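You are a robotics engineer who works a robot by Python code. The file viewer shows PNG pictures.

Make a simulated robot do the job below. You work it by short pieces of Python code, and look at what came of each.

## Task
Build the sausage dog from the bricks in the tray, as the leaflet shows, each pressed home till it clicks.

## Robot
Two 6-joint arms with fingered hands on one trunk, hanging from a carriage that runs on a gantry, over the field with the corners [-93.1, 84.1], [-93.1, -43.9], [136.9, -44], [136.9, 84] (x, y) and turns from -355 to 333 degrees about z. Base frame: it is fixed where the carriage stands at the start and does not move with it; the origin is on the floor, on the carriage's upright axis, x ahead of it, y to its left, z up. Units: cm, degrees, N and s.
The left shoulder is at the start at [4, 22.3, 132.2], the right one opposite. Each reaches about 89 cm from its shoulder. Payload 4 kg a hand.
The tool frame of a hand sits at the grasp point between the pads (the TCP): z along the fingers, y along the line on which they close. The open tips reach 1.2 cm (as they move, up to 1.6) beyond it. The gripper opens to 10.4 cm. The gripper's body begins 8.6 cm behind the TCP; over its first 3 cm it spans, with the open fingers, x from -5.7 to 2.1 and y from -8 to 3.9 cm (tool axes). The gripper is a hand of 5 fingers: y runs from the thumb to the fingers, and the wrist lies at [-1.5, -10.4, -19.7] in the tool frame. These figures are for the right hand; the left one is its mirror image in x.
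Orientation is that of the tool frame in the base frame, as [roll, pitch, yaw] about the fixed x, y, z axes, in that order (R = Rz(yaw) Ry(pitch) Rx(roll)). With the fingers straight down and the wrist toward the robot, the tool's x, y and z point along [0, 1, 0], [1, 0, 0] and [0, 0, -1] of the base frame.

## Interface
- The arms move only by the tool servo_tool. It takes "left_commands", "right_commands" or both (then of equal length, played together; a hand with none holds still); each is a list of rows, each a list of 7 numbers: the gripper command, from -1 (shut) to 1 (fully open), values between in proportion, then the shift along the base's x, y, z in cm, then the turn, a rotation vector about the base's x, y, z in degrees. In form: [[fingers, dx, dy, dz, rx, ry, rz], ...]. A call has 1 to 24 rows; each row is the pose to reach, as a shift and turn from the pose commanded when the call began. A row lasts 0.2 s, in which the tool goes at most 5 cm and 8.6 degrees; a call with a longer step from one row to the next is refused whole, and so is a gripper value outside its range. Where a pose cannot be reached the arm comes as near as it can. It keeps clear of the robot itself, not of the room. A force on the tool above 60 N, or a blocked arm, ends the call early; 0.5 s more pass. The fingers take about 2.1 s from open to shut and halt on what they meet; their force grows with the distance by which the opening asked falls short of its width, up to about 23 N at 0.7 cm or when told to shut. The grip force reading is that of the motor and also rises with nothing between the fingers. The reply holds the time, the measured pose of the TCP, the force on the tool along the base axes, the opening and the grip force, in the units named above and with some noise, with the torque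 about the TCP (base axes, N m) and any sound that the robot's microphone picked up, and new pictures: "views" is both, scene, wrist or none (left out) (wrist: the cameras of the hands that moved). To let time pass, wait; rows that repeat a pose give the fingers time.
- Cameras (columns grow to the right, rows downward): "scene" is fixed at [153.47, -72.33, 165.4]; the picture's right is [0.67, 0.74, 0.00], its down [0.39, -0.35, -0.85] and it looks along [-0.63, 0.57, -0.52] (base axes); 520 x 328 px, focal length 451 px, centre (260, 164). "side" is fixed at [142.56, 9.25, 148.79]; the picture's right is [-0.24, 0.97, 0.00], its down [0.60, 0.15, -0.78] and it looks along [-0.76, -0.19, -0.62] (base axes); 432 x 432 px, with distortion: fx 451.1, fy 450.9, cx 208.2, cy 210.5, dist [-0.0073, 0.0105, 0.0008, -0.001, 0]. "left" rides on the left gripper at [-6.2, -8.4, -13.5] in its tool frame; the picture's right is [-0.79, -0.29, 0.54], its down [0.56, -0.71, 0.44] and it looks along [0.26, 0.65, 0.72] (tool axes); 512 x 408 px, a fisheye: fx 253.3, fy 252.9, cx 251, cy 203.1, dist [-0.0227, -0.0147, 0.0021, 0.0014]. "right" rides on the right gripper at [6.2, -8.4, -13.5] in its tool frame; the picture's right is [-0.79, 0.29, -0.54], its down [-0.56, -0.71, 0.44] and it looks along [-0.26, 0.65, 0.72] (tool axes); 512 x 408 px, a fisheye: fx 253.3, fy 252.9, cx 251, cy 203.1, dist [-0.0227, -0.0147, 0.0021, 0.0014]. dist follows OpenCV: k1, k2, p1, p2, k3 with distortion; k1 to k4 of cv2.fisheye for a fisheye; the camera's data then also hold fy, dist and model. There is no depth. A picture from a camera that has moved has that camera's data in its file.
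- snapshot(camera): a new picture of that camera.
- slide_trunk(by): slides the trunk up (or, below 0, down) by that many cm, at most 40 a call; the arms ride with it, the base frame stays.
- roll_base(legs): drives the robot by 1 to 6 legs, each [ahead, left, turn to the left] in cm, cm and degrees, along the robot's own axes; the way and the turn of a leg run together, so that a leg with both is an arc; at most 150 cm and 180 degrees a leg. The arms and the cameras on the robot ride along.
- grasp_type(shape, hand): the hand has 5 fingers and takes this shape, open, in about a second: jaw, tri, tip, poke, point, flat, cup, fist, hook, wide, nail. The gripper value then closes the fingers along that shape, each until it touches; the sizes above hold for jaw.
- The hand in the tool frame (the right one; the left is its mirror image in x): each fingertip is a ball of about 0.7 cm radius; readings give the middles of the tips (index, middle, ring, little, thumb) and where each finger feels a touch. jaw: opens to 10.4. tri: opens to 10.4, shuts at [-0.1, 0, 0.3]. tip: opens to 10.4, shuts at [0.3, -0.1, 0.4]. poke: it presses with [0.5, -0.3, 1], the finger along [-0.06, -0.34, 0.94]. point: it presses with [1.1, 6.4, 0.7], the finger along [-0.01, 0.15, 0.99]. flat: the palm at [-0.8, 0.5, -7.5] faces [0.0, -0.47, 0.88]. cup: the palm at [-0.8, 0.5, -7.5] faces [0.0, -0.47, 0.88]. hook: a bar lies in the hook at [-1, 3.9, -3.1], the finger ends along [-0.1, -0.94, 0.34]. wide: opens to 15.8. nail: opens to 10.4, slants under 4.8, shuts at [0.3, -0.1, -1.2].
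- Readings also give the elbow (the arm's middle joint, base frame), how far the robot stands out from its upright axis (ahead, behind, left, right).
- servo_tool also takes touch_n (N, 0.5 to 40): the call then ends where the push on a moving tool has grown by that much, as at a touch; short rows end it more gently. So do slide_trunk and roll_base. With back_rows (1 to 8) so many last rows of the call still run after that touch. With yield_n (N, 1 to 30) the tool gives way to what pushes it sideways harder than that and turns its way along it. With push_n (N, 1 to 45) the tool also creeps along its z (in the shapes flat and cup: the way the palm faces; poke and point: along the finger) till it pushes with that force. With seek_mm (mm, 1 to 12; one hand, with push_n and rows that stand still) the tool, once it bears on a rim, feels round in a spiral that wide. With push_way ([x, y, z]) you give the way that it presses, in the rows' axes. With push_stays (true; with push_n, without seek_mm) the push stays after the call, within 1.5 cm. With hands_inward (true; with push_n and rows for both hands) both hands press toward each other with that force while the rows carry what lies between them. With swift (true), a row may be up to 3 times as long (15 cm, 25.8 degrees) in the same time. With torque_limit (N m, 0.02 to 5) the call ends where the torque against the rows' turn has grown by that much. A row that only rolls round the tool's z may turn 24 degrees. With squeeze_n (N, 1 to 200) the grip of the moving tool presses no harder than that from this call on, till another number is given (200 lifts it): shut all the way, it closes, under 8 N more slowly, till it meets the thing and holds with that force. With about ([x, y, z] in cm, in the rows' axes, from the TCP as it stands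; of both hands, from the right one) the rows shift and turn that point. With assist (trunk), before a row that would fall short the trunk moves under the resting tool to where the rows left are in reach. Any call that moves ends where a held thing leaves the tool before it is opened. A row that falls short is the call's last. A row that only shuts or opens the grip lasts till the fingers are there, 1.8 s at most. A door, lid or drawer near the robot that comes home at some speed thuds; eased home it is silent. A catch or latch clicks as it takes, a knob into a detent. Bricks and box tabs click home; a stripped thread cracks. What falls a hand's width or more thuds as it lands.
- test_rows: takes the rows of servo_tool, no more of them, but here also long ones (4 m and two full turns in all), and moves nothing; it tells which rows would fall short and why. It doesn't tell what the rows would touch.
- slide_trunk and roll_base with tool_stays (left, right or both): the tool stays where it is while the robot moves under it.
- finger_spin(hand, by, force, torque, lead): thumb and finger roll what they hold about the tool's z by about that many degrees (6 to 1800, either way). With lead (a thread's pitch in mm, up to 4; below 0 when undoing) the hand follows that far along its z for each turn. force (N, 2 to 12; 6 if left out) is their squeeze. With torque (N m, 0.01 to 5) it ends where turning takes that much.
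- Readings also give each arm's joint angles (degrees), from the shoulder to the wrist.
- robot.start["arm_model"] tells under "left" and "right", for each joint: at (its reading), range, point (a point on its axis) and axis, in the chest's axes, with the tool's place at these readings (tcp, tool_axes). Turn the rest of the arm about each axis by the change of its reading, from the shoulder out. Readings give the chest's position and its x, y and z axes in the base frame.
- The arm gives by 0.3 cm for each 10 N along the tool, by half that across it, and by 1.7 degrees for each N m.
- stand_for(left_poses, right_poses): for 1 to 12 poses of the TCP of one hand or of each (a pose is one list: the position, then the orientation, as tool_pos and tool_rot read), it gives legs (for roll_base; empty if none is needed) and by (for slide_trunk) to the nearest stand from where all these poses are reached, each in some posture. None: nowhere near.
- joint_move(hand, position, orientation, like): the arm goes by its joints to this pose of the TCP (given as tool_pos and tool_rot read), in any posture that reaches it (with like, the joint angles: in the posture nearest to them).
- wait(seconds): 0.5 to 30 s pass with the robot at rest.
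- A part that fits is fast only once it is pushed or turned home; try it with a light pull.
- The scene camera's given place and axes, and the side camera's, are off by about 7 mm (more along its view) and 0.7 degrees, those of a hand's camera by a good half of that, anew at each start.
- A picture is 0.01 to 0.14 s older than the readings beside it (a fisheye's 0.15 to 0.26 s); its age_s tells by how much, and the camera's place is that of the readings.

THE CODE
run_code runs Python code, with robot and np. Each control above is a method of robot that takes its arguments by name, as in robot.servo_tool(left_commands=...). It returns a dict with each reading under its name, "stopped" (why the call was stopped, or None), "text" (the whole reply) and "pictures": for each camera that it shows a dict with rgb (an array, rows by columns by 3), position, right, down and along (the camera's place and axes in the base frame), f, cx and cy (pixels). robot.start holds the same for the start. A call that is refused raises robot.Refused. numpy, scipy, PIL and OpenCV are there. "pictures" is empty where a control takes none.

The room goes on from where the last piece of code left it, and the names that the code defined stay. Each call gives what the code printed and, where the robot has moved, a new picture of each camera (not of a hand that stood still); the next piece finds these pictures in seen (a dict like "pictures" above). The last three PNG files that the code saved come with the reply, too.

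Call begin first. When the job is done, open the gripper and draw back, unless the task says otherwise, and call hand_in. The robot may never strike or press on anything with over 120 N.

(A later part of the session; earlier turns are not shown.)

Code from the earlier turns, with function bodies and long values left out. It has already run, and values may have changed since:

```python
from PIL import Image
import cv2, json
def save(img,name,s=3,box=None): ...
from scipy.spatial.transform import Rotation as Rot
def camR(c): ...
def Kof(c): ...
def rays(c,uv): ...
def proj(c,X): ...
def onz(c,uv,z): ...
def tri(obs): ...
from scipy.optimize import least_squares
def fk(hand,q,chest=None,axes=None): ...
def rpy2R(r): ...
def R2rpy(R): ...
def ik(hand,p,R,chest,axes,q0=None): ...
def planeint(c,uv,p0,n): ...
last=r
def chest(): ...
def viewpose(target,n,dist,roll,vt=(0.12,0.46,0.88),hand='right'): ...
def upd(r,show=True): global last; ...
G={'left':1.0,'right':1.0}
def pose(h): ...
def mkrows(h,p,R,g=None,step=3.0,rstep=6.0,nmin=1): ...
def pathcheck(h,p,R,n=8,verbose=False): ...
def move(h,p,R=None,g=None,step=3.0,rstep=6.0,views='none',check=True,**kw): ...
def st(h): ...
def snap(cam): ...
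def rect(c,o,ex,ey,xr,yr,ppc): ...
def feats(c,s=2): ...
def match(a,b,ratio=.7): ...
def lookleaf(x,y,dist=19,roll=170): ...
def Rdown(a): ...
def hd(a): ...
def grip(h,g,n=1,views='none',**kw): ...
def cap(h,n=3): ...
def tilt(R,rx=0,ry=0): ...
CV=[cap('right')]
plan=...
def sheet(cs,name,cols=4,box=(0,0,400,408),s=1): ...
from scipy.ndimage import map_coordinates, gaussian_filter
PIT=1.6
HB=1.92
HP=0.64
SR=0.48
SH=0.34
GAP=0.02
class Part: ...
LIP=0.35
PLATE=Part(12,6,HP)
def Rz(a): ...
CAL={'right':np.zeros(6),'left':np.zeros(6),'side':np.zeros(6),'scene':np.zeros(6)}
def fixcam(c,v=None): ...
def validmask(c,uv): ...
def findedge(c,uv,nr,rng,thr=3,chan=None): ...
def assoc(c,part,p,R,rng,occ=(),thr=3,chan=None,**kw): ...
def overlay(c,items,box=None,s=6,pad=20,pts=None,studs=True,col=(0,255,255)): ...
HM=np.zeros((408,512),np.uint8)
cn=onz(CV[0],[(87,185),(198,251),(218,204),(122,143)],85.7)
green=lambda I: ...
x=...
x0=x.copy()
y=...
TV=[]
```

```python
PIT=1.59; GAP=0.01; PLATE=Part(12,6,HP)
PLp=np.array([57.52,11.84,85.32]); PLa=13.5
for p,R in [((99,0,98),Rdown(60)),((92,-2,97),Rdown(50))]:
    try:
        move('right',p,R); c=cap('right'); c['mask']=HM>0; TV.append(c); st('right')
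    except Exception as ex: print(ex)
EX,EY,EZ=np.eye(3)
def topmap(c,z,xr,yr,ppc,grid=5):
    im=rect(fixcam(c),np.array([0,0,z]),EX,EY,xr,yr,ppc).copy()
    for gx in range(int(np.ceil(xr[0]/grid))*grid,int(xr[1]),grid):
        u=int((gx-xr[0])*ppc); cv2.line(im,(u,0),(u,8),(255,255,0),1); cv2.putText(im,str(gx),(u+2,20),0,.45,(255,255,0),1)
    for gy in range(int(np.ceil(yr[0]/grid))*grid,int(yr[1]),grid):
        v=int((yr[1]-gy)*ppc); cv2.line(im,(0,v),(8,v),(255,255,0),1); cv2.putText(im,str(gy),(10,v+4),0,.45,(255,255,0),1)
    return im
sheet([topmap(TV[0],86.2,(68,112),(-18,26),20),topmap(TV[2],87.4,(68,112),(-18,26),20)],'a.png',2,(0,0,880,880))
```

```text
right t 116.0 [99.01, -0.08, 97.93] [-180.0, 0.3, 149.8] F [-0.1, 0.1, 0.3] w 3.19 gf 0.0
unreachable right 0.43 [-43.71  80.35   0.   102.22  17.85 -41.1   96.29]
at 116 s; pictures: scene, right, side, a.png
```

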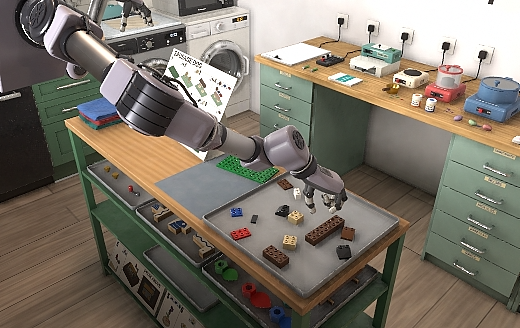

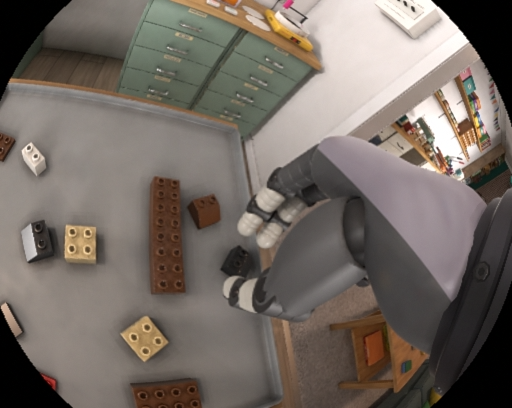

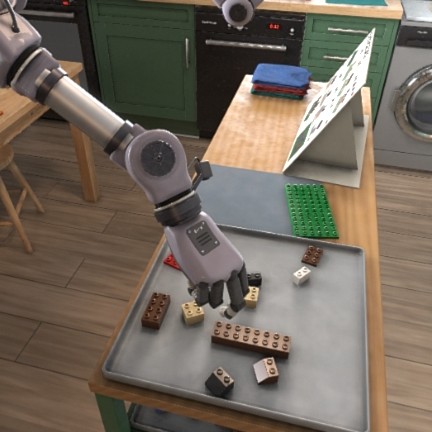

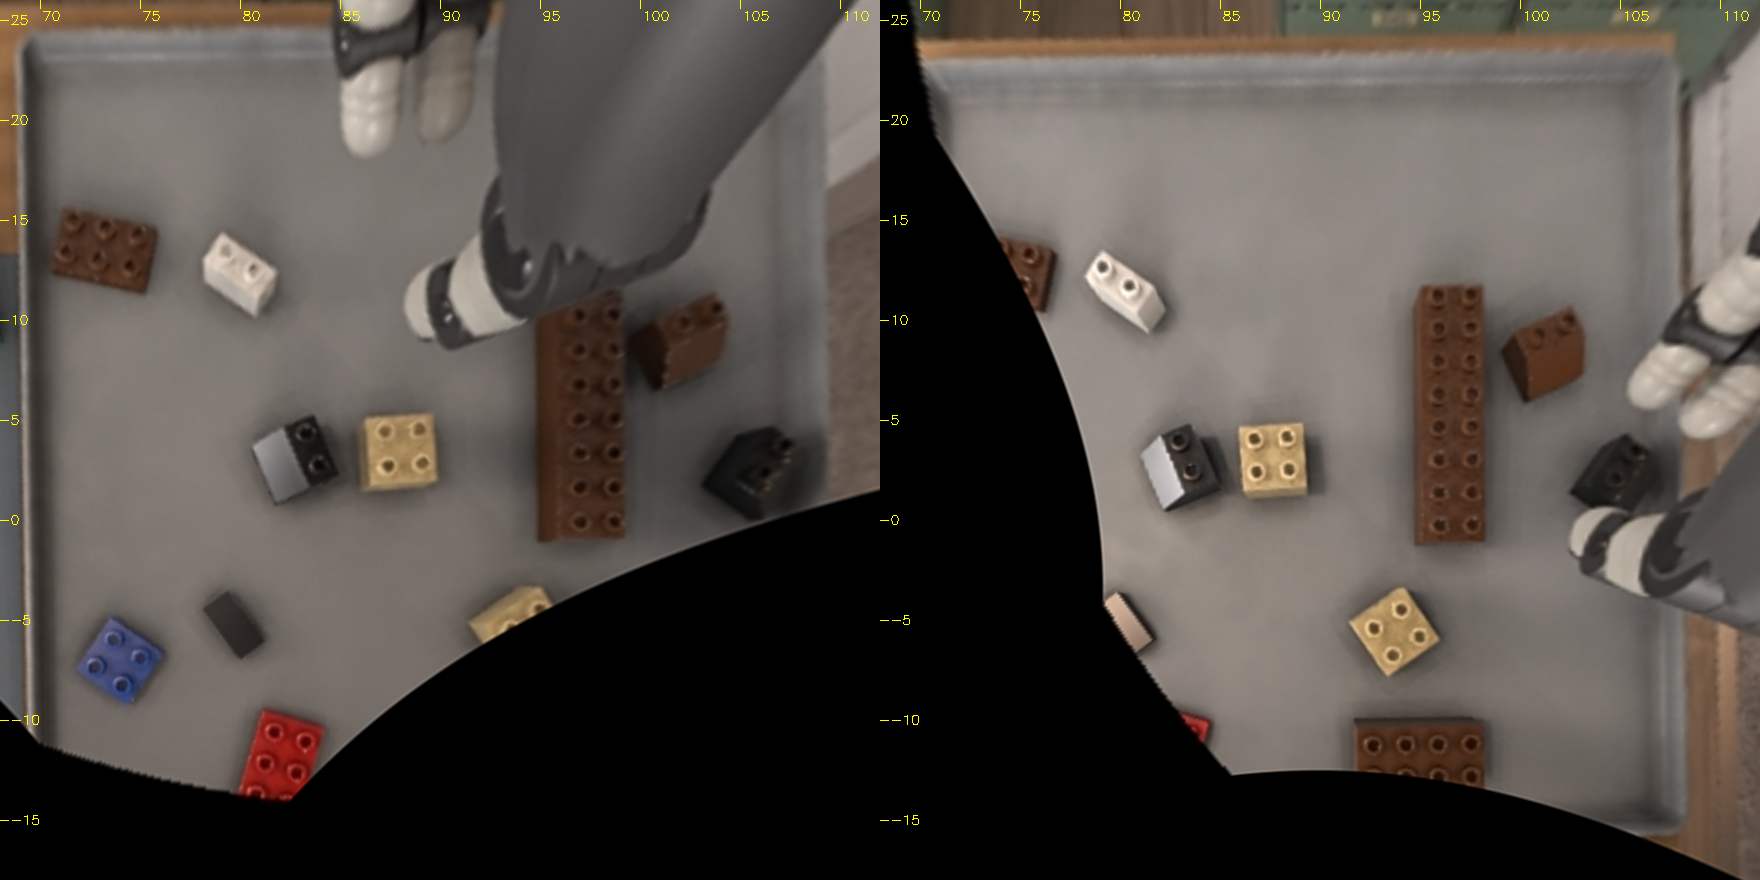

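```python
def fit(part,cams,p,R,sig=(9,9,9,.01,.01,30),rngs=(6,4,2.5,1.5,1.5),occ=(),frame=None,thr=3,verbose=False,wk=(1,1,0.5),**kw):
    # cams already fixed; sig: prior sigmas (cm, deg) in 'frame' axes
    p=np.array(p,float); F=np.eye(3) if frame is None else frame; sig=np.array(sig,float); v=np.zeros(6)
    def ps(v): return p+F@v[:3],Rot.from_rotvec(F@np.radians(v[3:])).as_matrix()@R
    for rng in rngs:
        A=[assoc(c,part,*ps(v),rng,occ=occ,thr=thr,**kw) for c in cams]
        def raw(v):
            q,Q=ps(v)
            return [((proj(c,a[0]@Q.T+q)-a[1])*a[2]).sum(1) if len(a[0]) else np.zeros(0) for c,a in zip(cams,A)]
        w0=np.concatenate([np.minimum(a[3]/12,1)*np.array(wk)[a[4].astype(int)] for a in A])
        for it in range(4):
            r=np.concatenate(raw(v)); k=max(0.35,rng*0.3); w=w0/(1+(r/k)**2)
            J=np.array([(np.concatenate(raw(v+d*1e-4))-r)/1e-4 for d in np.eye(6)]).T
            H=J.T@(J*w[:,None])+np.diag(1/sig**2); v=v-np.linalg.solve(H,J.T@(w*r)+v/sig**2)
    rr=raw(v); fit.A=A; fit.sd=np.sqrt(np.diag(np.linalg.inv(H))); fit.med=[round(float(np.median(np.abs(r))),2) if len(r) else None for r in rr]; fit.n=[len(r) for r in rr]
    return ps(v)
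def yaw(R): return float(np.degrees(np.arctan2(R[1,0],R[0,0])))
def mkparts():
    return dict(tan1=Part(2,2,HB),tan2=Part(2,2,HB),body=Part(8,2,HB),tail=Part(2,2,HB,'slope'),blue=Part(2,2,HP),red=Part(3,2,HP),head=Part(4,2,HB),
     ear1=Part(2,2,HB,'slope'),ear2=Part(2,2,HB,'slope'),white=Part(1,2,HB),nose=Part(1,2,HP,'tile'),cap=Part(3,2,HP))
PARTS=mkparts()
seed=dict(tan1=(93.7,-5.6,35),tan2=(87.6,3.1,2),body=(96.5,5.3,90),tail=(101.3,8.3,-62),blue=(74,-7,-33),red=(82,-12.2,75),head=(95,-12,0),ear1=(82.7,2.8,200),ear2=(104.8,2.3,150),white=(79.9,12,55),nose=(79.7,-5.2,30),cap=(73.2,13.4,-10))
TF=[fixcam(c) for c in TV]
POS={}; ims=[]
for k,(x_,y_,a_) in seed.items():
    p,R=fit(PARTS[k],TF,(x_,y_,85.5),Rz(a_),sig=(9,9,.3,.01,.01,30)); POS[k]=(p,R)
    print(k,p,round(yaw(R),1),fit.med,fit.n,fit.sd[2].round(3))
    i=int(np.argmax(fit.n)); ims.append(overlay(TF[i],[(PARTS[k],p,R)],s=400,pad=8))
sheet(ims,'a.png',4,(0,0,400,400))
```

```text
tan1 [93.78 -5.58 85.54] 34.4 [0.39, 0.33, 0.21] [75, 129, 151] 0.06
tan2 [87.65  3.14 85.61] 4.1 [0.31, 0.21, 0.21] [162, 161, 129] 0.033
body [96.71  5.35 85.37] 90.7 [0.63, 0.28, 0.42] [259, 318, 342] 0.029
tail [101.78   8.56  85.65] -64.8 [0.47, 0.24, 0.25] [141, 150, 151] 0.049
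blue [73.92 -7.08 85.53] -34.2 [0.18, None, None] [138, 0, 0] 0.176
red [ 81.99 -12.2   85.57] 73.3 [0.27, None, None] [101, 0, 0] 0.23
head [ 95.04 -11.88  85.45] 1.2 [None, None, 0.16] [0, 0, 151] 0.124
ear1 [82.66  2.8  85.63] -158.0 [0.65, 0.4, 0.34] [166, 87, 179] 0.042
ear2 [105.52   2.18  85.7 ] 143.7 [0.69, 0.72, 0.58] [119, 145, 87] 0.067
white [79.98 11.89 85.6 ] 54.9 [0.52, 0.21, 0.16] [129, 96, 129] 0.043
nose [79.68 -5.24 85.33] 36.9 [0.18, None, 0.4] [104, 0, 19] 0.138
cap [73.18 13.62 85.42] -12.8 [0.66, 0.26, 0.13] [168, 18, 56] 0.076
at 116 s; pictures: a.png
```

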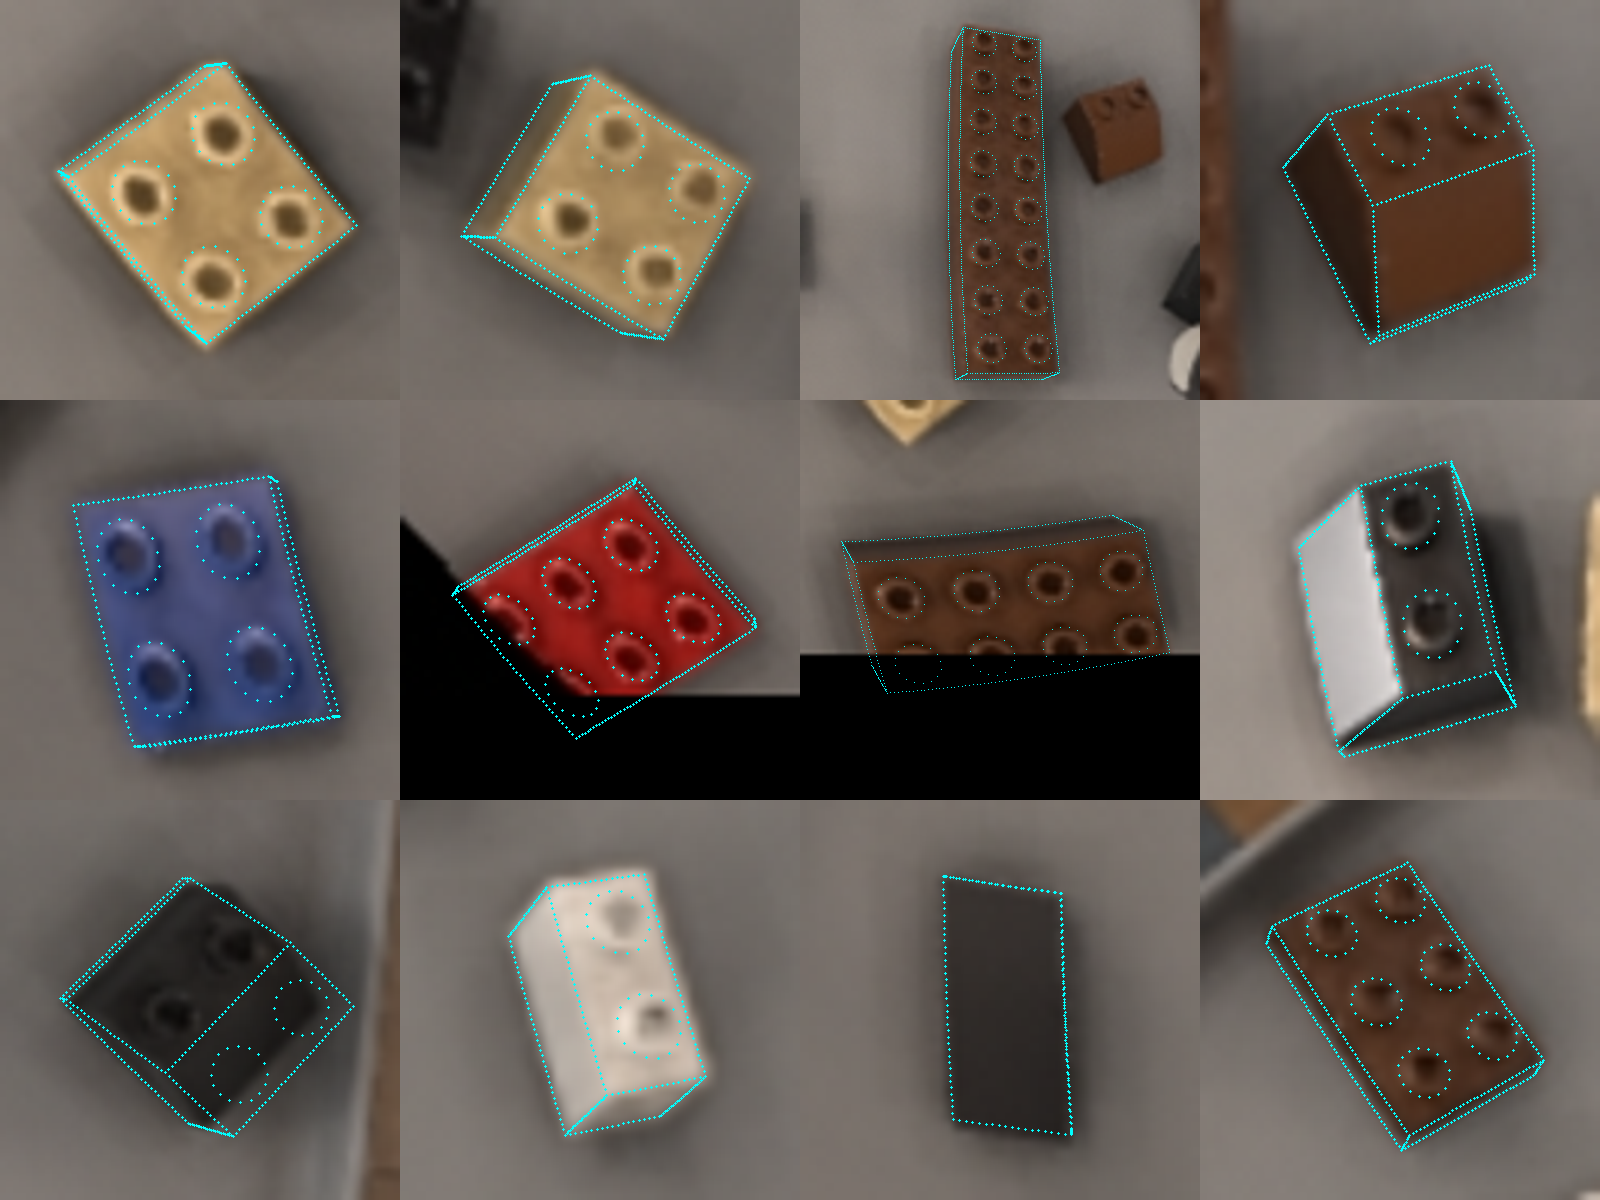

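```python
p,R=fit(PARTS['ear2'],TF,(105.3,2.3,85.5),Rz(-36),sig=(9,9,.1,.01,.01,30)); POS['ear2']=(p,R); print(p,yaw(R),fit.med)
def ikscan(p,angs,h='right'):
    s=''
    for a in angs:
        q,err,mg=ik(h,np.array(p),Rdown(a),*chest(),q0=None)
        s+=' %d:%s'%(a,'%d'%mg if err<.05 else '-')
    return s
upd(robot.slide_trunk(by=4))
for k,(p,R) in POS.items():
    a=(yaw(R)+90)%90
    print(k,round(yaw(R)),ikscan(p+[0,0,1.6],[a-90,a,a+90,a+180]),'| up',ikscan(p+[0,0,9],[a-90,a,a+90,a+180]))
def down(h,dz,touch=2,step=0.15,**kw):
    n=int(min(24,max(1,np.ceil(dz/step))))
    rows=[[float(G[h]),0,0,-float(dz)*i/n,0,0,0] for i in range(1,n+1)]
    return upd(robot.servo_tool(**{h+'_commands':rows},touch_n=touch,views='none',**kw))
move('right',(87,-4.5,93),Rdown(34.4)); move('right',(87,-4.5,87.6),Rdown(34.4),step=1.5); st('right')
down('right',1.6,touch=2,step=0.07); print(last['text'])
upd(robot.wait(seconds=1)); st('right'); print(last['right_fingertips'])
```

```text
[105.63   2.14  85.53] -34.6442120408106 [0.62, 0.35, 0.44]
tan1 34  -55:21 34:48 124:51 214:- | up  -55:5 34:38 124:48 214:-
tan2 4  -85:- 4:42 94:62 184:- | up  -85:- 4:29 94:54 184:-
body 91  -89:- 0:33 90:34 180:- | up  -89:- 0:40 90:61 180:-
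tail -65  -64:- 25:- 115:- 205:- | up  -64:- 25:43 115:- 205:-
blue -34  -34:9 55:41 145:47 235:- | up  -34:- 55:26 145:36 235:-
red 73  -16:22 73:25 163:48 253:- | up  -16:9 73:- 163:32 253:-
head 1  -88:- 1:46 91:31 181:- | up  -88:- 1:35 91:- 181:16
ear1 -158  -67:15 22:43 112:62 202:- | up  -67:- 22:35 112:52 202:5
ear2 -35  -34:- 55:- 145:- 235:- | up  -34:- 55:53 145:- 235:-
white 55  -35:- 54:43 144:- 234:- | up  -35:19 54:47 144:36 234:-
nose 37  -53:6 36:46 126:47 216:6 | up  -53:- 36:34 126:34 216:-
cap -13  -12:27 77:39 167:- 257:- | up  -12:22 77:43 167:24 257:-
right t 120.1 [86.87, -4.22, 87.18] [-179.9, -0.2, 124.2] F [-0.4, 1.1, -0.9] w 3.19 gf 0.0
STOPPED: stopped in row 11 (right hand): the force on the tool changed by as much as was asked; the commanded pose now lies on the row's line, as far along as the tool got
t: 122.8
left_tool_pos: [-1.85, 10.19, 124.94]
left_tool_rot: [179.9, 0.1, -177.5]
left_ft_force: [0.2, -0.3, 0.7]
left_ft_torque: [-0.03, 0.04, 0.01]
left_gripper_width: 10.36
left_grip_force: 0.2
left_shape: jaw
left_fingertips: [[-1.03, 5.8, 0.29], [1.0, 5.91, 0.41], [3.15, 5.91, 0.02], [5.53, 5.49, -1.8], [0.0, -5.82, 0.19]]
left_joint angles: [35.1, 12.0, 0.0, 118.1, 13.3, -115.5, 6.3]
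left_elbow: [1.35, -17.23, 118.25]
right_tool_pos: [86.9, -4.25, 86.67]
right_tool_rot: [-179.9, -0.2, 124.2]
right_ft_force: [-1.8, -0.9, 0.9]
right_ft_torque: [-0.01, -0.01, 0.03]
right_gripper_width: 3.18
right_grip_force: 0.1
right_shape: tri
right_fingertips: [[0.86, 2.14, 0.42], [-1.02, 2.21, 0.36], [-2.54, -0.66, -5.5], [-4.25, -1.09, -6.1], [0.03, -2.4, 0.3]]
right_touch: [-, -, -, -, [0.32, -2.73, 1.19]]
right_joint angles: [-15.3, 32.3, 0.0, 86.0, -4.4, -54.9, 73.6]
right_elbow: [72.49, -40.67, 115.11]
right joints allow a turn about the tool's z of: [130.0, -140.0]
trunk travel left (down, up): [-69.3, 10.7]
robot x, y, heading: [31.91, -42.26, 92.7]
stands out: [61.2, 9.4, 37.9, 62.6]
chest position: [31.97, -42.03, 143.93]
chest axes: [[-0.0436, 0.999, 0.0], [-0.999, -0.0436, 0.0], [0.0, 0.0, 1.0]]
stopped in row 11 (right hand): the force on the tool changed by as much as was asked; the commanded pose now lies on the row's line, as far along as the tool got
right t 123.8 [86.73, -4.27, 86.69] [-179.9, -0.2, 124.2] F [-0.2, 0.3, 0.6] w 3.18 gf 0.0
[[0.86, 2.14, 0.42], [-1.02, 2.21, 0.36], [-2.54, -0.66, -5.5], [-4.25, -1.09, -6.1], [0.03, -2.4, 0.3]]
at 124 s; pictures: scene, right, left, side
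```

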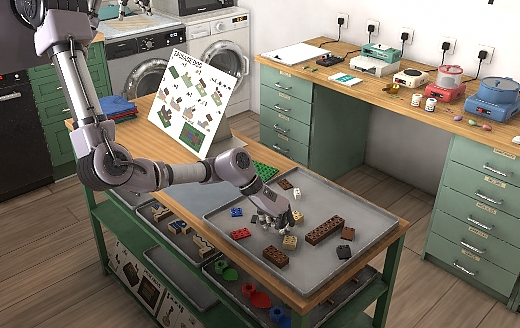

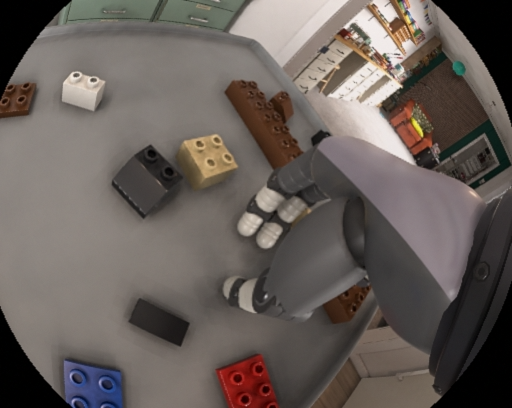

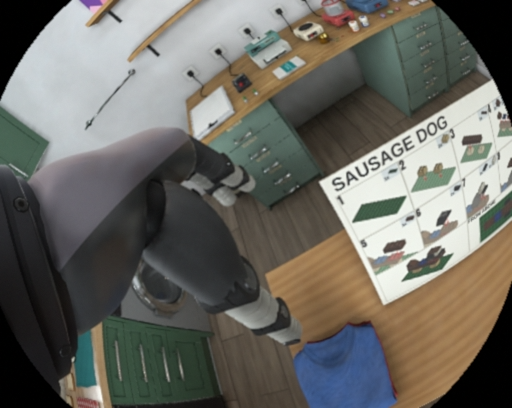

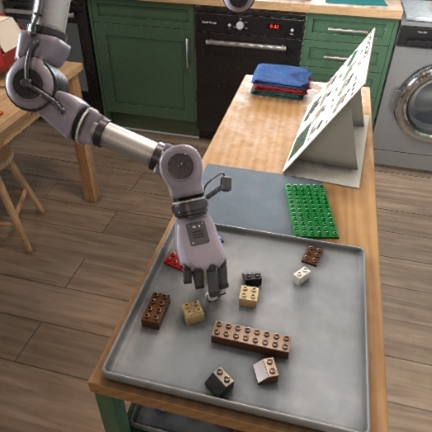

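```python
ZT=85.5
def settle(t=0.5): return upd(robot.wait(seconds=t))
def go(h,p,R=None,tol=None,**kw):
    if R is None: R=pose(h)[1]
    r=move(h,p,R,**kw)
    if r.get('stopped'): return r
    settle()
    if tol:
        for i in range(3):
            q,Q=pose(h)
            if np.linalg.norm(q-p)<tol and np.degrees(Rot.from_matrix(R@Q.T).magnitude())<0.3: break
            move(h,p,R,check=False); settle()
    return r
def w2g(w): return float(np.clip(w/10.4*2-1,-1,1))
def look(h):
    c=cap(h); 
    c['mask']=handmask(c) ; return fixcam(c)
def handmask(c):
    h=c['hand']; p,R=c[h+'_pose']; tips=c[h+'_tips']; m=np.zeros((408,512),np.uint8); cf=fixcam(c)
    poly=np.array([(272,250),(290,212),(318,190),(305,160),(322,132),(512,132),(512,408),(400,408),(360,300),(300,326),(262,318),(256,275)],np.int32)
    sx=1
    if h=='left': poly[:,0]=502-poly[:,0]; sx=-1
    cv2.fillPoly(m,[poly],1)
    def caps(a,b,r0,r1):
        for t in np.linspace(0,1,10):
            X=p+R@(a+(b-a)*t); u=proj(cf,X); rad=(r0+(r1-r0)*t)/np.linalg.norm(X-cf['position'])*256
            cv2.circle(m,(int(round(u[0])),int(round(u[1]))),int(rad+1.5),1,-1)
    for k in range(4):
        if tips[k][2]>-2.5: caps(tips[k],tips[k]+[0,2.6,-3.5],.8,1.0)
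    caps(tips[4],tips[4]+[0,-0.8,-1.6],.85,1.1); caps(tips[4]+[0,-0.8,-1.6],np.array([0,-3.5,-5]),1.1,1.3)
    return m>0
go('right',pose('right')[0]+[0,0,4.5],step=1.5)
grip('right',w2g(5.0))
p,R=POS['tan1']; Rg=Rdown(yaw(R))
go('right',[p[0],p[1],90.0],Rg,tol=.05); st('right')
c=look('right'); p,R=fit(PARTS['tan1'],[c],(p[0],p[1],ZT),R,sig=(9,9,.01,.01,.01,30),rngs=(3,2,1.5,1.5)); print(p,yaw(R),fit.med,fit.n,POS['tan1'][0])
def showmask(c):
    d=dict(c); im=c['rgb'].copy(); ed=c['mask']^(cv2.erode(c['mask'].astype(np.uint8),np.ones((3,3)))>0); im[ed]=(255,0,255); d['rgb']=im; return d
save(overlay(showmask(c),[(PARTS['tan1'],p,R)],s=900,pad=60),'a.png',1)
```

```text
right t 131.3 [93.69, -5.69, 89.94] [-179.8, -0.2, 124.4] F [-0.3, 0.5, 0.0] w 4.82 gf 0.0
[93.65 -5.29 85.5 ] 20.481779441600306 [0.52] [9] [93.78 -5.58 85.54]
at 132 s; pictures: scene, right, side, a.png
```

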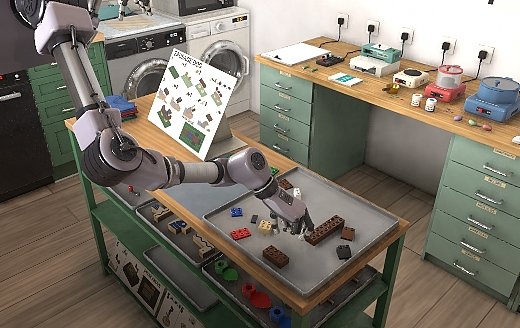

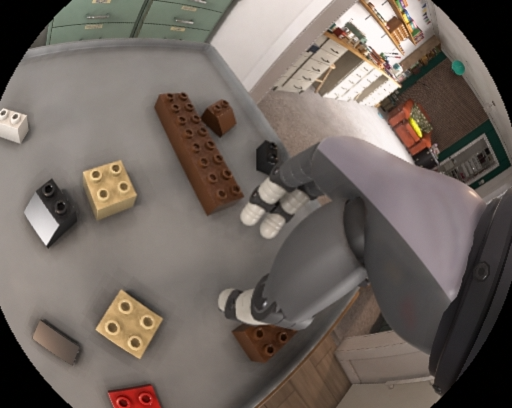

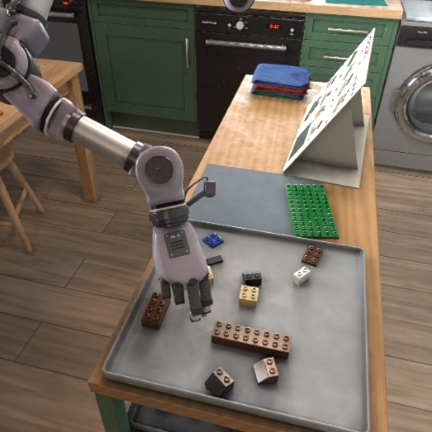

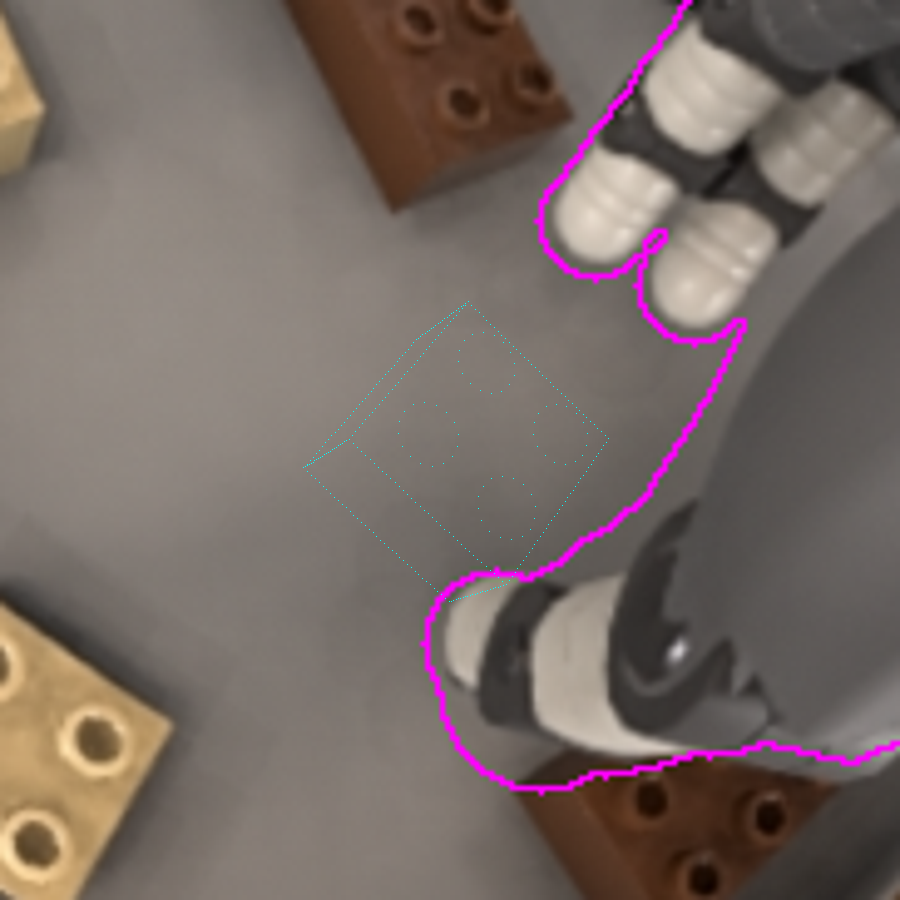

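```python
LOG=[]
KNOWN=('t:','left_','right_','trunk travel','robot x','stands out','chest','right joints','left joints')
def upd(r,show=True):
    global last
    last=r; LOG.append(r['text'])
    for ln in r['text'].split('\n'):
        if ln.strip() and not ln.startswith(KNOWN): print('  >>',r.get('t'),ln)
    return r
print(last['text'][-300:])
q=onz(c,[(130,322)],87.4)[0]; cs=onz(c,[(121,290),(163,317),(140,358),(97,327)],87.4); print(q,cs)
a=np.degrees(np.arctan2(*(cs[1]-cs[0])[[1,0]]))
POS['tan1']=(np.array([q[0],q[1],ZT]),Rz(a))
ims=[]
for k in ['tan1','tan2','body','tail','ear1','nose','white','head']:
    p0,R0=POS[k]
    p,R=fit(PARTS[k],[c],(p0[0],p0[1],ZT),R0,sig=(9,9,.01,.01,.01,30),rngs=(4,3,2,1.5,1.5)); print(k,p,round(yaw(R),1),fit.med,fit.n,'moved',p-p0,round(yaw(R)-yaw(R0),1))
    ims.append(overlay(c,[(PARTS[k],p,R)],s=400,pad=8))
    if k=='tan1': POS[k]=(p,R)
sheet(ims,'a.png',4,(0,0,400,400))
```

```text
86.5, 7.0, -50.8, 76.8]
right_elbow: [79.02, -41.86, 120.35]
trunk travel left (down, up): [-69.3, 10.7]
robot x, y, heading: [31.91, -42.26, 92.7]
stands out: [61.2, 9.4, 37.9, 69.8]
chest position: [31.97, -42.03, 143.93]
chest axes: [[-0.0436, 0.999, 0.0], [-0.999, -0.0436, 0.0], [0.0, 0.0, 1.0]]
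[85.29 -5.96 87.4 ] [[85.74 -3.95 87.4 ]
 [87.4  -6.61 87.4 ]
 [84.61 -8.22 87.4 ]
 [83.17 -5.4  87.4 ]]
tan1 [85.15 -6.06 85.5 ] -60.3 [0.37] [84] moved [-0.13 -0.1   0.  ] -2.3
tan2 [87.77  3.22 85.5 ] 3.3 [0.2] [162] moved [ 0.12  0.08 -0.11] -0.8
body [96.84  5.3  85.5 ] 90.5 [0.23] [312] moved [ 0.13 -0.04  0.13] -0.2
tail [102.11   8.73  85.5 ] -64.9 [0.27] [162] moved [ 0.34  0.17 -0.15] -0.1
ear1 [82.73  2.85 85.5 ] -158.0 [0.18] [166] moved [ 0.08  0.05 -0.13] 0.0
nose [79.71 -5.31 85.5 ] 35.6 [0.43] [105] moved [ 0.03 -0.08  0.17] -1.3
white [80.09 11.99 85.5 ] 55.6 [0.07] [87] moved [ 0.11  0.1  -0.1 ] 0.7
head [ 95.19 -11.95  85.5 ] 0.7 [0.2] [88] moved [ 0.15 -0.06  0.05] -0.4
at 132 s; pictures: a.png
```

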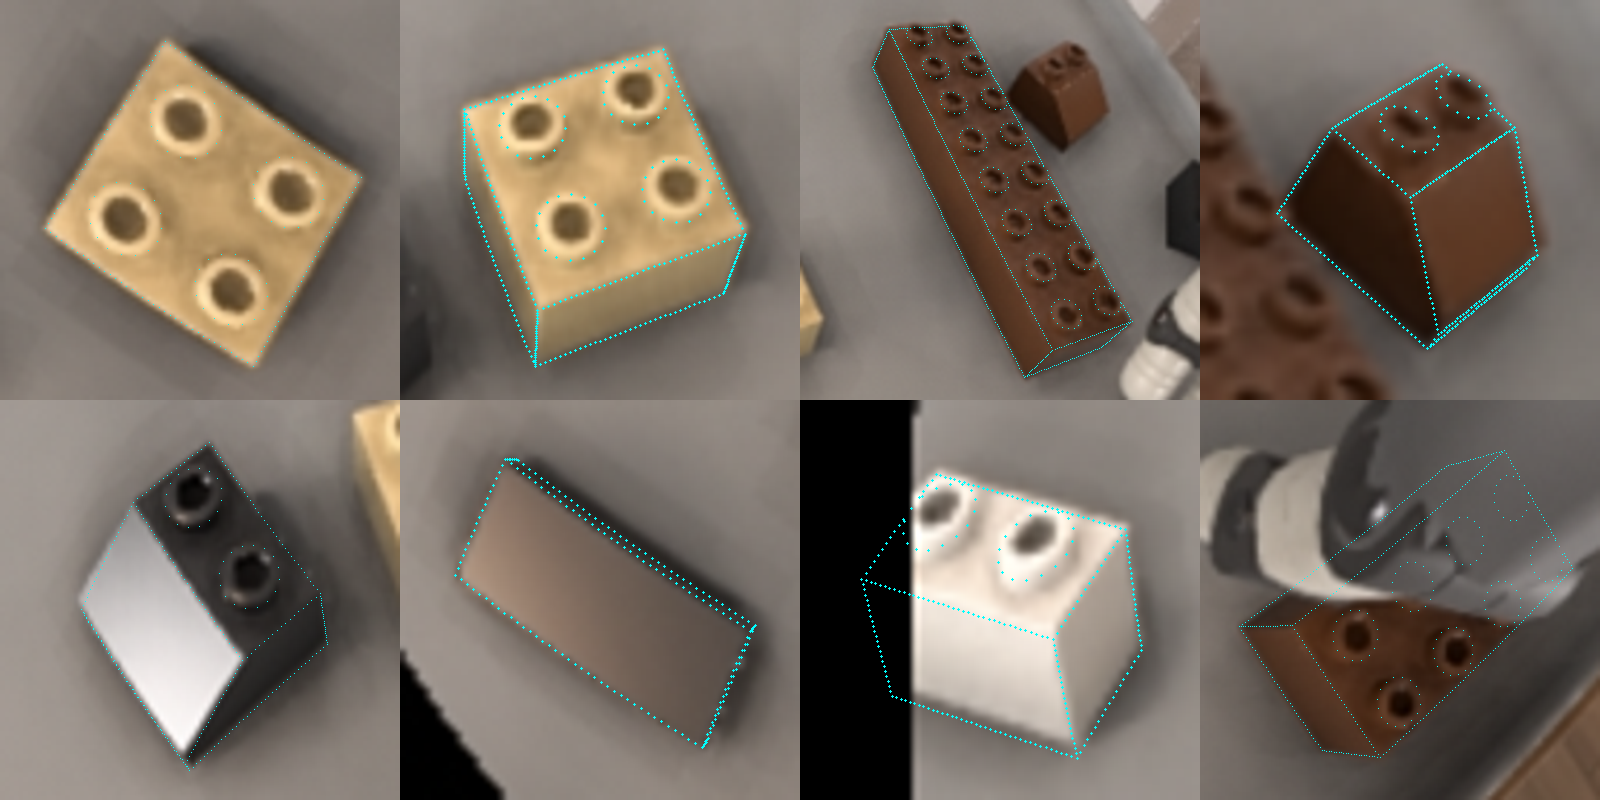

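```python
def hover(k,a,w,z=4.0,off=(0,0),h='right'):
    # off: tool position in tool axes relative to the brick centre
    p,R=POS[k]; Rg=Rdown(a); t=p+Rg@np.array([off[0],off[1],0]); t[2]=ZT+z
    go(h,t,Rg,g=w2g(w),tol=.08)
    c=look(h); p2,R2=fit(PARTS[k],[c],(p[0],p[1],ZT),R,sig=(9,9,.01,.01,.01,30),rngs=(4,3,2,1.5,1.5))
    print(k,p2,round(yaw(R2),1),fit.med,fit.n,'moved',p2-p,round(yaw(R2)-yaw(R),1))
    ok=np.linalg.norm((p2-p)[:2])<.5 and fit.med[0] is not None and fit.med[0]<.5 and fit.n[0]>40
    if ok: POS[k]=(p2,R2)
    return ok,c
def neara(k,a):
    y=yaw(POS[k][1]); return y+90*round((a-y)/90)
def lower(k,a,z,off=(0,0),h='right'):
    p,R=POS[k]; Rg=Rdown(neara(k,a)); t=p+Rg@np.array([off[0],off[1],0]); t[2]=ZT+z
    go(h,t+[0,0,1.6],Rg,step=1.0,tol=.06)
    r=move(h,t,Rg,step=.3,touch_n=4); settle(); st(h)
    if not r.get('stopped'):
        go(h,t,Rg,tol=.05); st(h)
ok,c=hover('tan1',29.7,5.0,off=(0.05,0))
if ok:
    lower('tan1',29.7,1.62,off=(0.05,0)); c=look('right')
save(overlay(c,[(PARTS['tan1'],*POS['tan1'])],s=900,pad=40),'a.png',1)
```

```text
tan1 [85.06 -6.02 85.5 ] -60.6 [0.11] [132] moved [-0.09  0.04 -0.  ] -0.3
right t 144.2 [84.97, -5.95, 87.06] [-179.9, -0.2, 119.6] F [-0.1, 0.0, -0.4] w 4.82 gf 0.1
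right t 148.5 [84.82, -6.12, 87.08] [179.9, 0.2, 119.7] F [-0.2, 0.1, 0.2] w 4.82 gf 0.0
at 149 s; pictures: scene, right, side, a.png
```

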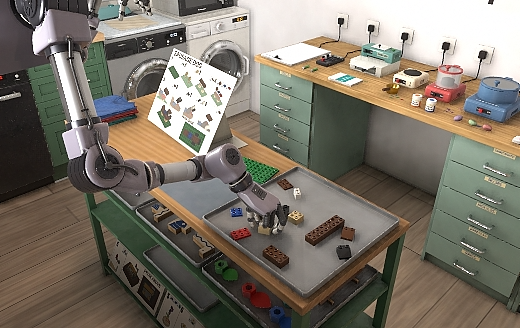

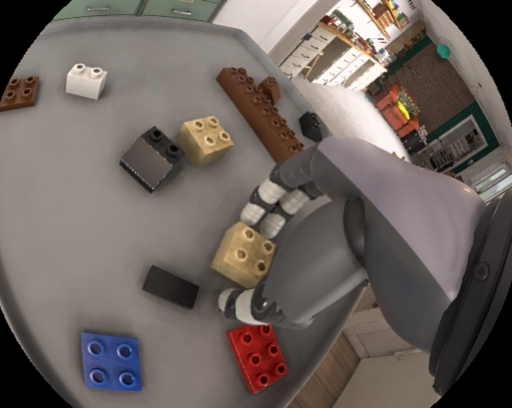

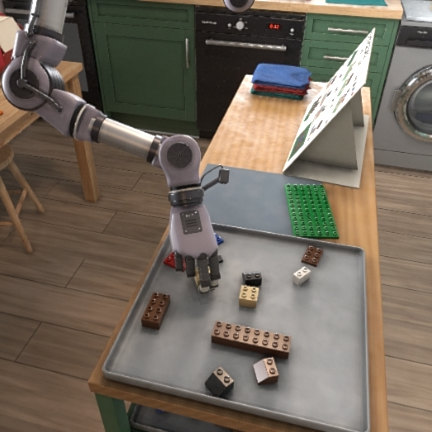

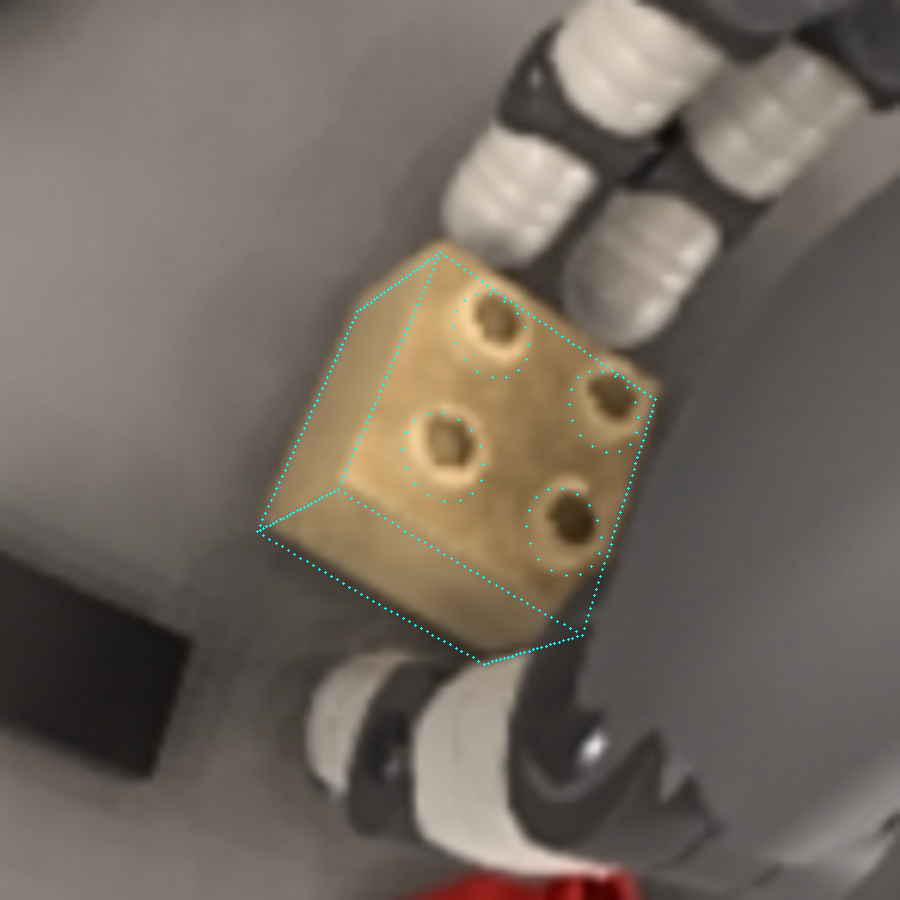

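```python
def touchinfo(h='right'):
    print('  tips',last[h+'_fingertips'],'touch',last.get(h+'_touch'))
grip('right',-1,2,squeeze_n=7); st('right'); touchinfo()
grip('right',-1,2,squeeze_n=16); st('right'); touchinfo()
c0=look('right'); p,R=fit(PARTS['tan1'],[c0],*POS['tan1'],sig=(9,9,.05,2,2,30),rngs=(5,3,2,1.5,1.5))
def intool(c,p,R,h='right'):
    q,Q=c[h+'_pose']; return Q.T@(p-q),Q.T@R
def desc(pl,Rl):
    # tilt of the brick's up axis in tool axes and its twist
    u=-Rl[:,2]; tw=np.degrees(np.arctan2(Rl[1,0],Rl[0,0]))
    return 'pos %s tilt(x,y) %s twist %.1f'%(pl,np.degrees(u[:2]),(tw+45)%90-45)
H=intool(c0,p,R); print(desc(*H),fit.med,fit.n,fit.sd)
go('right',pose('right')[0]+[0,0,5],step=1.0); st('right'); touchinfo()
def inhand(k,c,H,sig=(.5,.3,.1,5,5,10),rngs=(4,3,2,1.5,1.5),cams=None,h='right',**kw):
    q,Q=c[h+'_pose']; p,R=fit(PARTS[k],cams or [c],q+Q@H[0],Q@H[1],sig=sig,frame=Q,rngs=rngs,**kw)
    H2=intool(c,p,R,h); print('in hand',desc(*H2),fit.med,fit.n,fit.sd); return H2,p,R
c=look('right'); H,p,R=inhand('tan1',c,H)
save(overlay(showmask(c),[(PARTS['tan1'],p,R)],s=800,pad=25),'a.png',1)
```

```text
right t 150.8 [84.83, -6.12, 87.09] [179.9, 0.2, 119.7] F [-0.5, -0.3, -0.3] w 2.85 gf 7.2
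  tips [[0.69, 2.12, 0.44], [-1.02, 2.03, 0.36], [-2.53, -0.66, -5.82], [-4.19, -1.02, -6.38], [-0.13, -2.22, 0.4]] touch [[0.81, 1.62, 0.42], [-1.03, 1.49, 0.4], None, None, [0.02, -1.6, 0.31]]
right t 151.7 [84.82, -6.11, 87.09] [179.9, 0.2, 119.7] F [0.0, -0.1, 0.7] w 2.63 gf 16.3
  tips [[0.7, 2.05, 0.34], [-1.05, 1.95, 0.36], [-2.68, -0.55, -6.58], [-4.36, -0.75, -6.98], [-0.08, -2.13, 0.3]] touch [[0.86, 1.65, 0.28], [-1.0, 1.45, 0.36], None, None, [-0.16, -1.61, 0.36]]
pos [0.02 0.2  1.6 ] tilt(x,y) [0.12 0.25] twist 2.3 [0.13] [71] [0.04 0.02 0.05 0.75 0.85 0.63]
right t 154.4 [85.01, -6.15, 91.87] [179.9, 0.2, 119.7] F [-0.1, 0.3, 0.3] w 2.66 gf 15.6
  tips [[0.67, 2.13, 0.4], [-1.0, 1.88, 0.39], [-2.71, -0.49, -6.52], [-4.29, -0.68, -6.98], [0.04, -2.09, 0.27]] touch [[0.83, 1.59, 0.3], [-1.02, 1.5, 0.42], None, None, [-0.1, -1.59, 0.32]]
in hand pos [0.16 0.06 1.58] tilt(x,y) [ 1.93 -1.77] twist 2.8 [0.15] [69] [0.03 0.06 0.1  1.06 0.73 0.67]
at 155 s; pictures: scene, right, side, a.png
```

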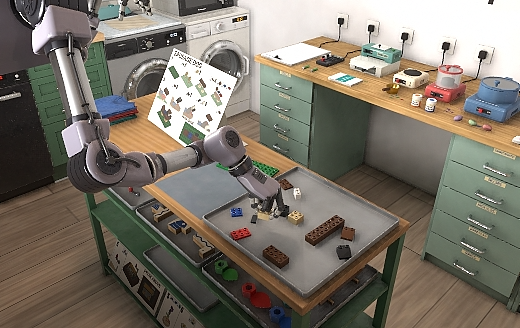

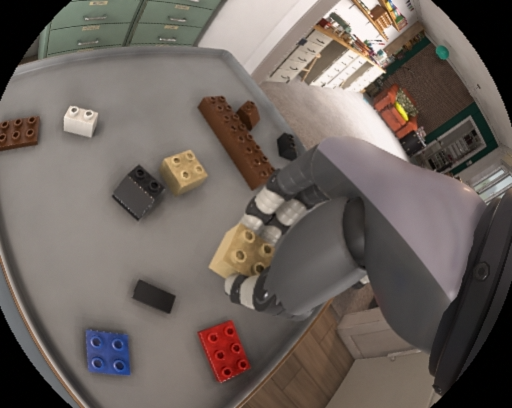

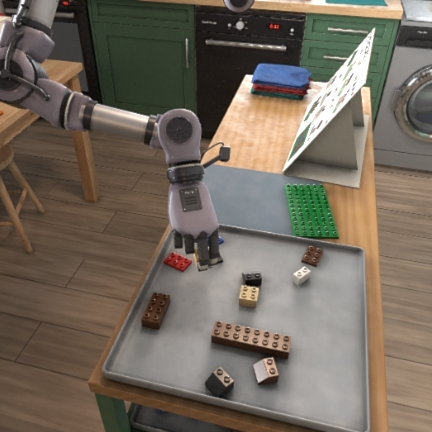

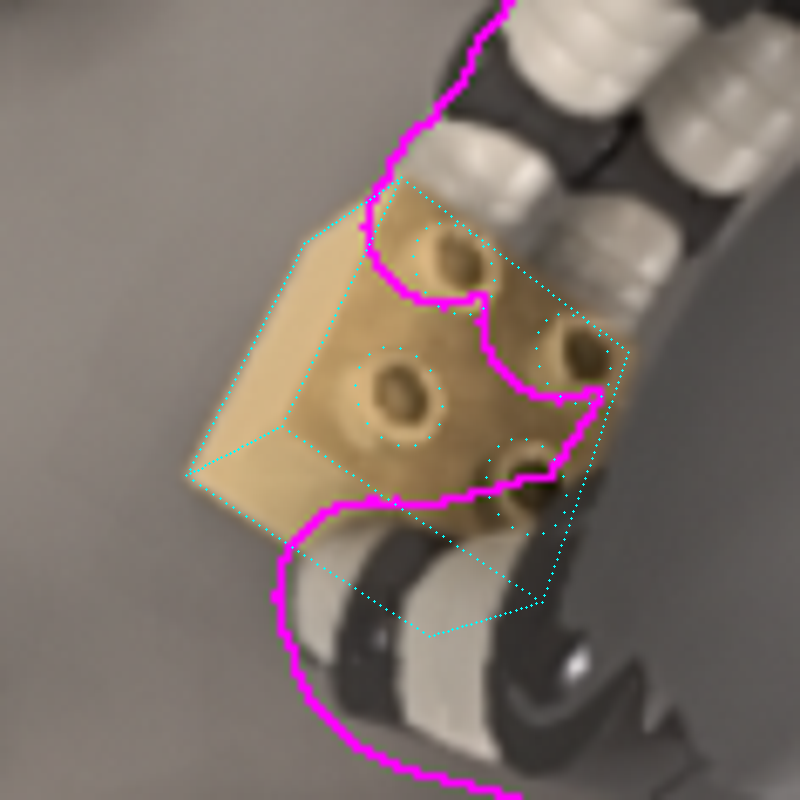

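```python
def studfit(part,cams,p,R):
    out=[]
    v=np.array([0.3,0.28])
    a=np.linspace(0,2*np.pi,24,endpoint=False); cc=np.c_[np.cos(a),np.sin(a),0*a]
    for c in cams:
        v=np.array([0.3,0.28,0,0])
        def W(v): return np.vstack([q+[v[2],v[3],v[0]]+v[1]*cc for q in part.S])@R.T+p
        for it in range(3):
            uv=proj(c,W(v)); u2=proj(c,W(v+[0,.01,0,0]))-uv; nr=u2/np.linalg.norm(u2,axis=1,keepdims=True)
            off,g=findedge(c,uv,nr,1.5); ok=(g>0)&validmask(c,uv); tgt=uv+off[:,None]*nr
            v=least_squares(lambda v:np.r_[((proj(c,W(v))-tgt)*nr).sum(1)[ok],100*v[2:]],v,loss='soft_l1',f_scale=.3).x
        out.append(v[:2])
    return np.array(out)
for k in ['tan2','body']:
    for cc_ in [c,c0,TF[0],TF[2]]:
        p,R=fit(PARTS[k],[cc_],(*POS[k][0][:2],ZT),POS[k][1],sig=(9,9,.01,.01,.01,30),rngs=(4,3,2,1.5,1.5))
        print(k,p,fit.med,studfit(PARTS[k],[cc_],p,R))
```

```text
tan2 [87.73  3.38 85.5 ] [0.28] [[0.43 0.26]]
tan2 [87.79  3.41 85.5 ] [0.34] [[0.45 0.25]]
tan2 [87.68  3.27 85.5 ] [0.21] [[0.38 0.25]]
tan2 [87.63  3.17 85.5 ] [0.18] [[0.44 0.25]]
body [96.84  5.65 85.5 ] [0.28] [[0.68 0.25]]
body [96.94  5.58 85.5 ] [0.35] [[0.47 0.3 ]]
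body [96.74  5.36 85.5 ] [0.32] [[0.69 0.22]]
body [96.62  5.3  85.5 ] [0.21] [[0.74 0.24]]
at 155 s; pictures: none, as the robot has not moved
```

```python
SH=0.38; RI=0.25
_old=Part.samples
def samples(s,o,sp=0.15,sil=False,studs=False,trim=0.15,holes=False):
    X,T,K=_old(s,o,sp,sil,studs,trim)
    if holes and len(s.S):
        a=np.linspace(0,2*np.pi,10,endpoint=False); cc=np.c_[np.cos(a),np.sin(a),0*a]; tt=np.c_[-np.sin(a),np.cos(a),0*a]
        X=np.vstack([X]+[q+[0,0,0.41]+RI*cc for q in s.S]); T=np.vstack([T]+[tt]*len(s.S)); K=np.r_[K,[2]*(10*len(s.S))]
    return X,T,K
Part.samples=samples
def handmask(c,fingers=True):
    h=c['hand']; p,R=c[h+'_pose']; tips=c[h+'_tips']; m=np.zeros((408,512),np.uint8); cf=c if c.get('fixed') else fixcam(c)
    poly=np.array([(266,272),(272,248),(290,219),(318,195),(305,160),(322,132),(512,132),(512,408),(400,408),(360,300),(300,326),(262,318),(256,277)],np.int32)
    if h=='left': poly[:,0]=502-poly[:,0]
    cv2.fillPoly(m,[poly],1)
    def caps(a,b,r0,r1):
        for t in np.linspace(0,1,10):
            X=p+R@(a+(b-a)*t); u=proj(cf,X); rad=(r0+(r1-r0)*t)/np.linalg.norm(X-cf['position'])*256
            cv2.circle(m,(int(round(u[0])),int(round(u[1]))),int(rad+1.5),1,-1)
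    if fingers:
        for k in range(4):
            if tips[k][2]>-2.5: caps(tips[k],tips[k]+[0,2.6,-3.5],.8,1.0)
    caps(tips[4]+[0,-.1,0],tips[4]+[0,-0.9,-1.6],.75,1.0); caps(tips[4]+[0,-0.9,-1.6],np.array([0,-3.5,-5]),1.0,1.2)
    return m>0
def look(h):
    c=fixcam(cap(h)); c['fixed']=True; c['mask']=handmask(c); return c
def nof(c):
    d=dict(c); d['mask']=handmask(c,False); return d
def inhand(k,c,H,sig=(.5,.15,.1,3,3,10),rngs=(4,3,2,1.5,1.5),extra=[],h='right',**kw):
    q,Q=c[h+'_pose']; p,R=fit(PARTS[k],[nof(c)]+extra,q+Q@H[0],Q@H[1],sig=sig,frame=Q,rngs=rngs,**kw)
    H2=intool(c,p,R,h); print('in hand',desc(*H2),fit.med,fit.n,fit.sd); return H2,p,R
H,p,R=inhand('tan1',dict(c,fixed=True),H,holes=True)
PL=(PLp.copy(),Rz(PLa))
def slot(i,j,z,PLx=None):
    p,R=PL if PLx is None else PLx
    return p+R@np.array([(i-6)*PIT,(j-3)*PIT,HP+z])
go('right',(80,2,96),Rdown(70))
t=slot(3,3,0)
go('right',t+[4,-2,9],Rdown(PLa+90)); go('right',t+[0,0,1.6+2.0],Rdown(PLa+90),step=1.5); st('right')
c=look('right'); H,p,R=inhand('tan1',c,H,holes=True)
def fitplate(c,occ,sig=(9,9,.01,.01,.01,30),rngs=(5,3,2,1.5,1.5)):
    pp,PR=fit(PLATE,[c],*PL,sig=sig,occ=occ,sil=True,sp=0.25,chan=green,rngs=rngs)
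    print('plate',pp,round(yaw(PR),2),fit.med,fit.n,'moved',pp-PL[0],'sd',fit.sd); return pp,PR
PL2=fitplate(c,[(PARTS['tan1'],p,R)]); fitplate(c,[(PARTS['tan1'],p,R)],sig=(9,9,9,.01,.01,30))
save(overlay(c,[(PARTS['tan1'],p,R),(PLATE,*PL2)],box=(130,160,330,360),s=5.5),'a.png',1)
```

```text
in hand pos [0.18 0.05 1.49] tilt(x,y) [ 1.75 -0.92] twist 2.7 [0.29] [137] [0.03 0.05 0.07 0.84 0.58 0.51]
right t 162.2 [53.05, 10.94, 89.31] [-180.0, 0.1, -166.5] F [-0.7, -0.4, 0.0] w 2.6 gf 15.9
in hand pos [ 0.18 -0.02  1.46] tilt(x,y) [ 0.77 -1.15] twist 3.2 [0.22] [137] [0.03 0.05 0.07 0.84 0.55 0.44]
plate [57.38 11.93 85.32] 13.46 [0.17] [148] moved [-0.14  0.09 -0.  ] sd [0.01 0.01 0.01 0.01 0.01 0.1 ]
plate [57.38 11.95 85.26] 13.44 [0.13] [148] moved [-0.14  0.11 -0.06] sd [0.01 0.01 0.03 0.01 0.01 0.1 ]
at 163 s; pictures: scene, right, side, a.png
```

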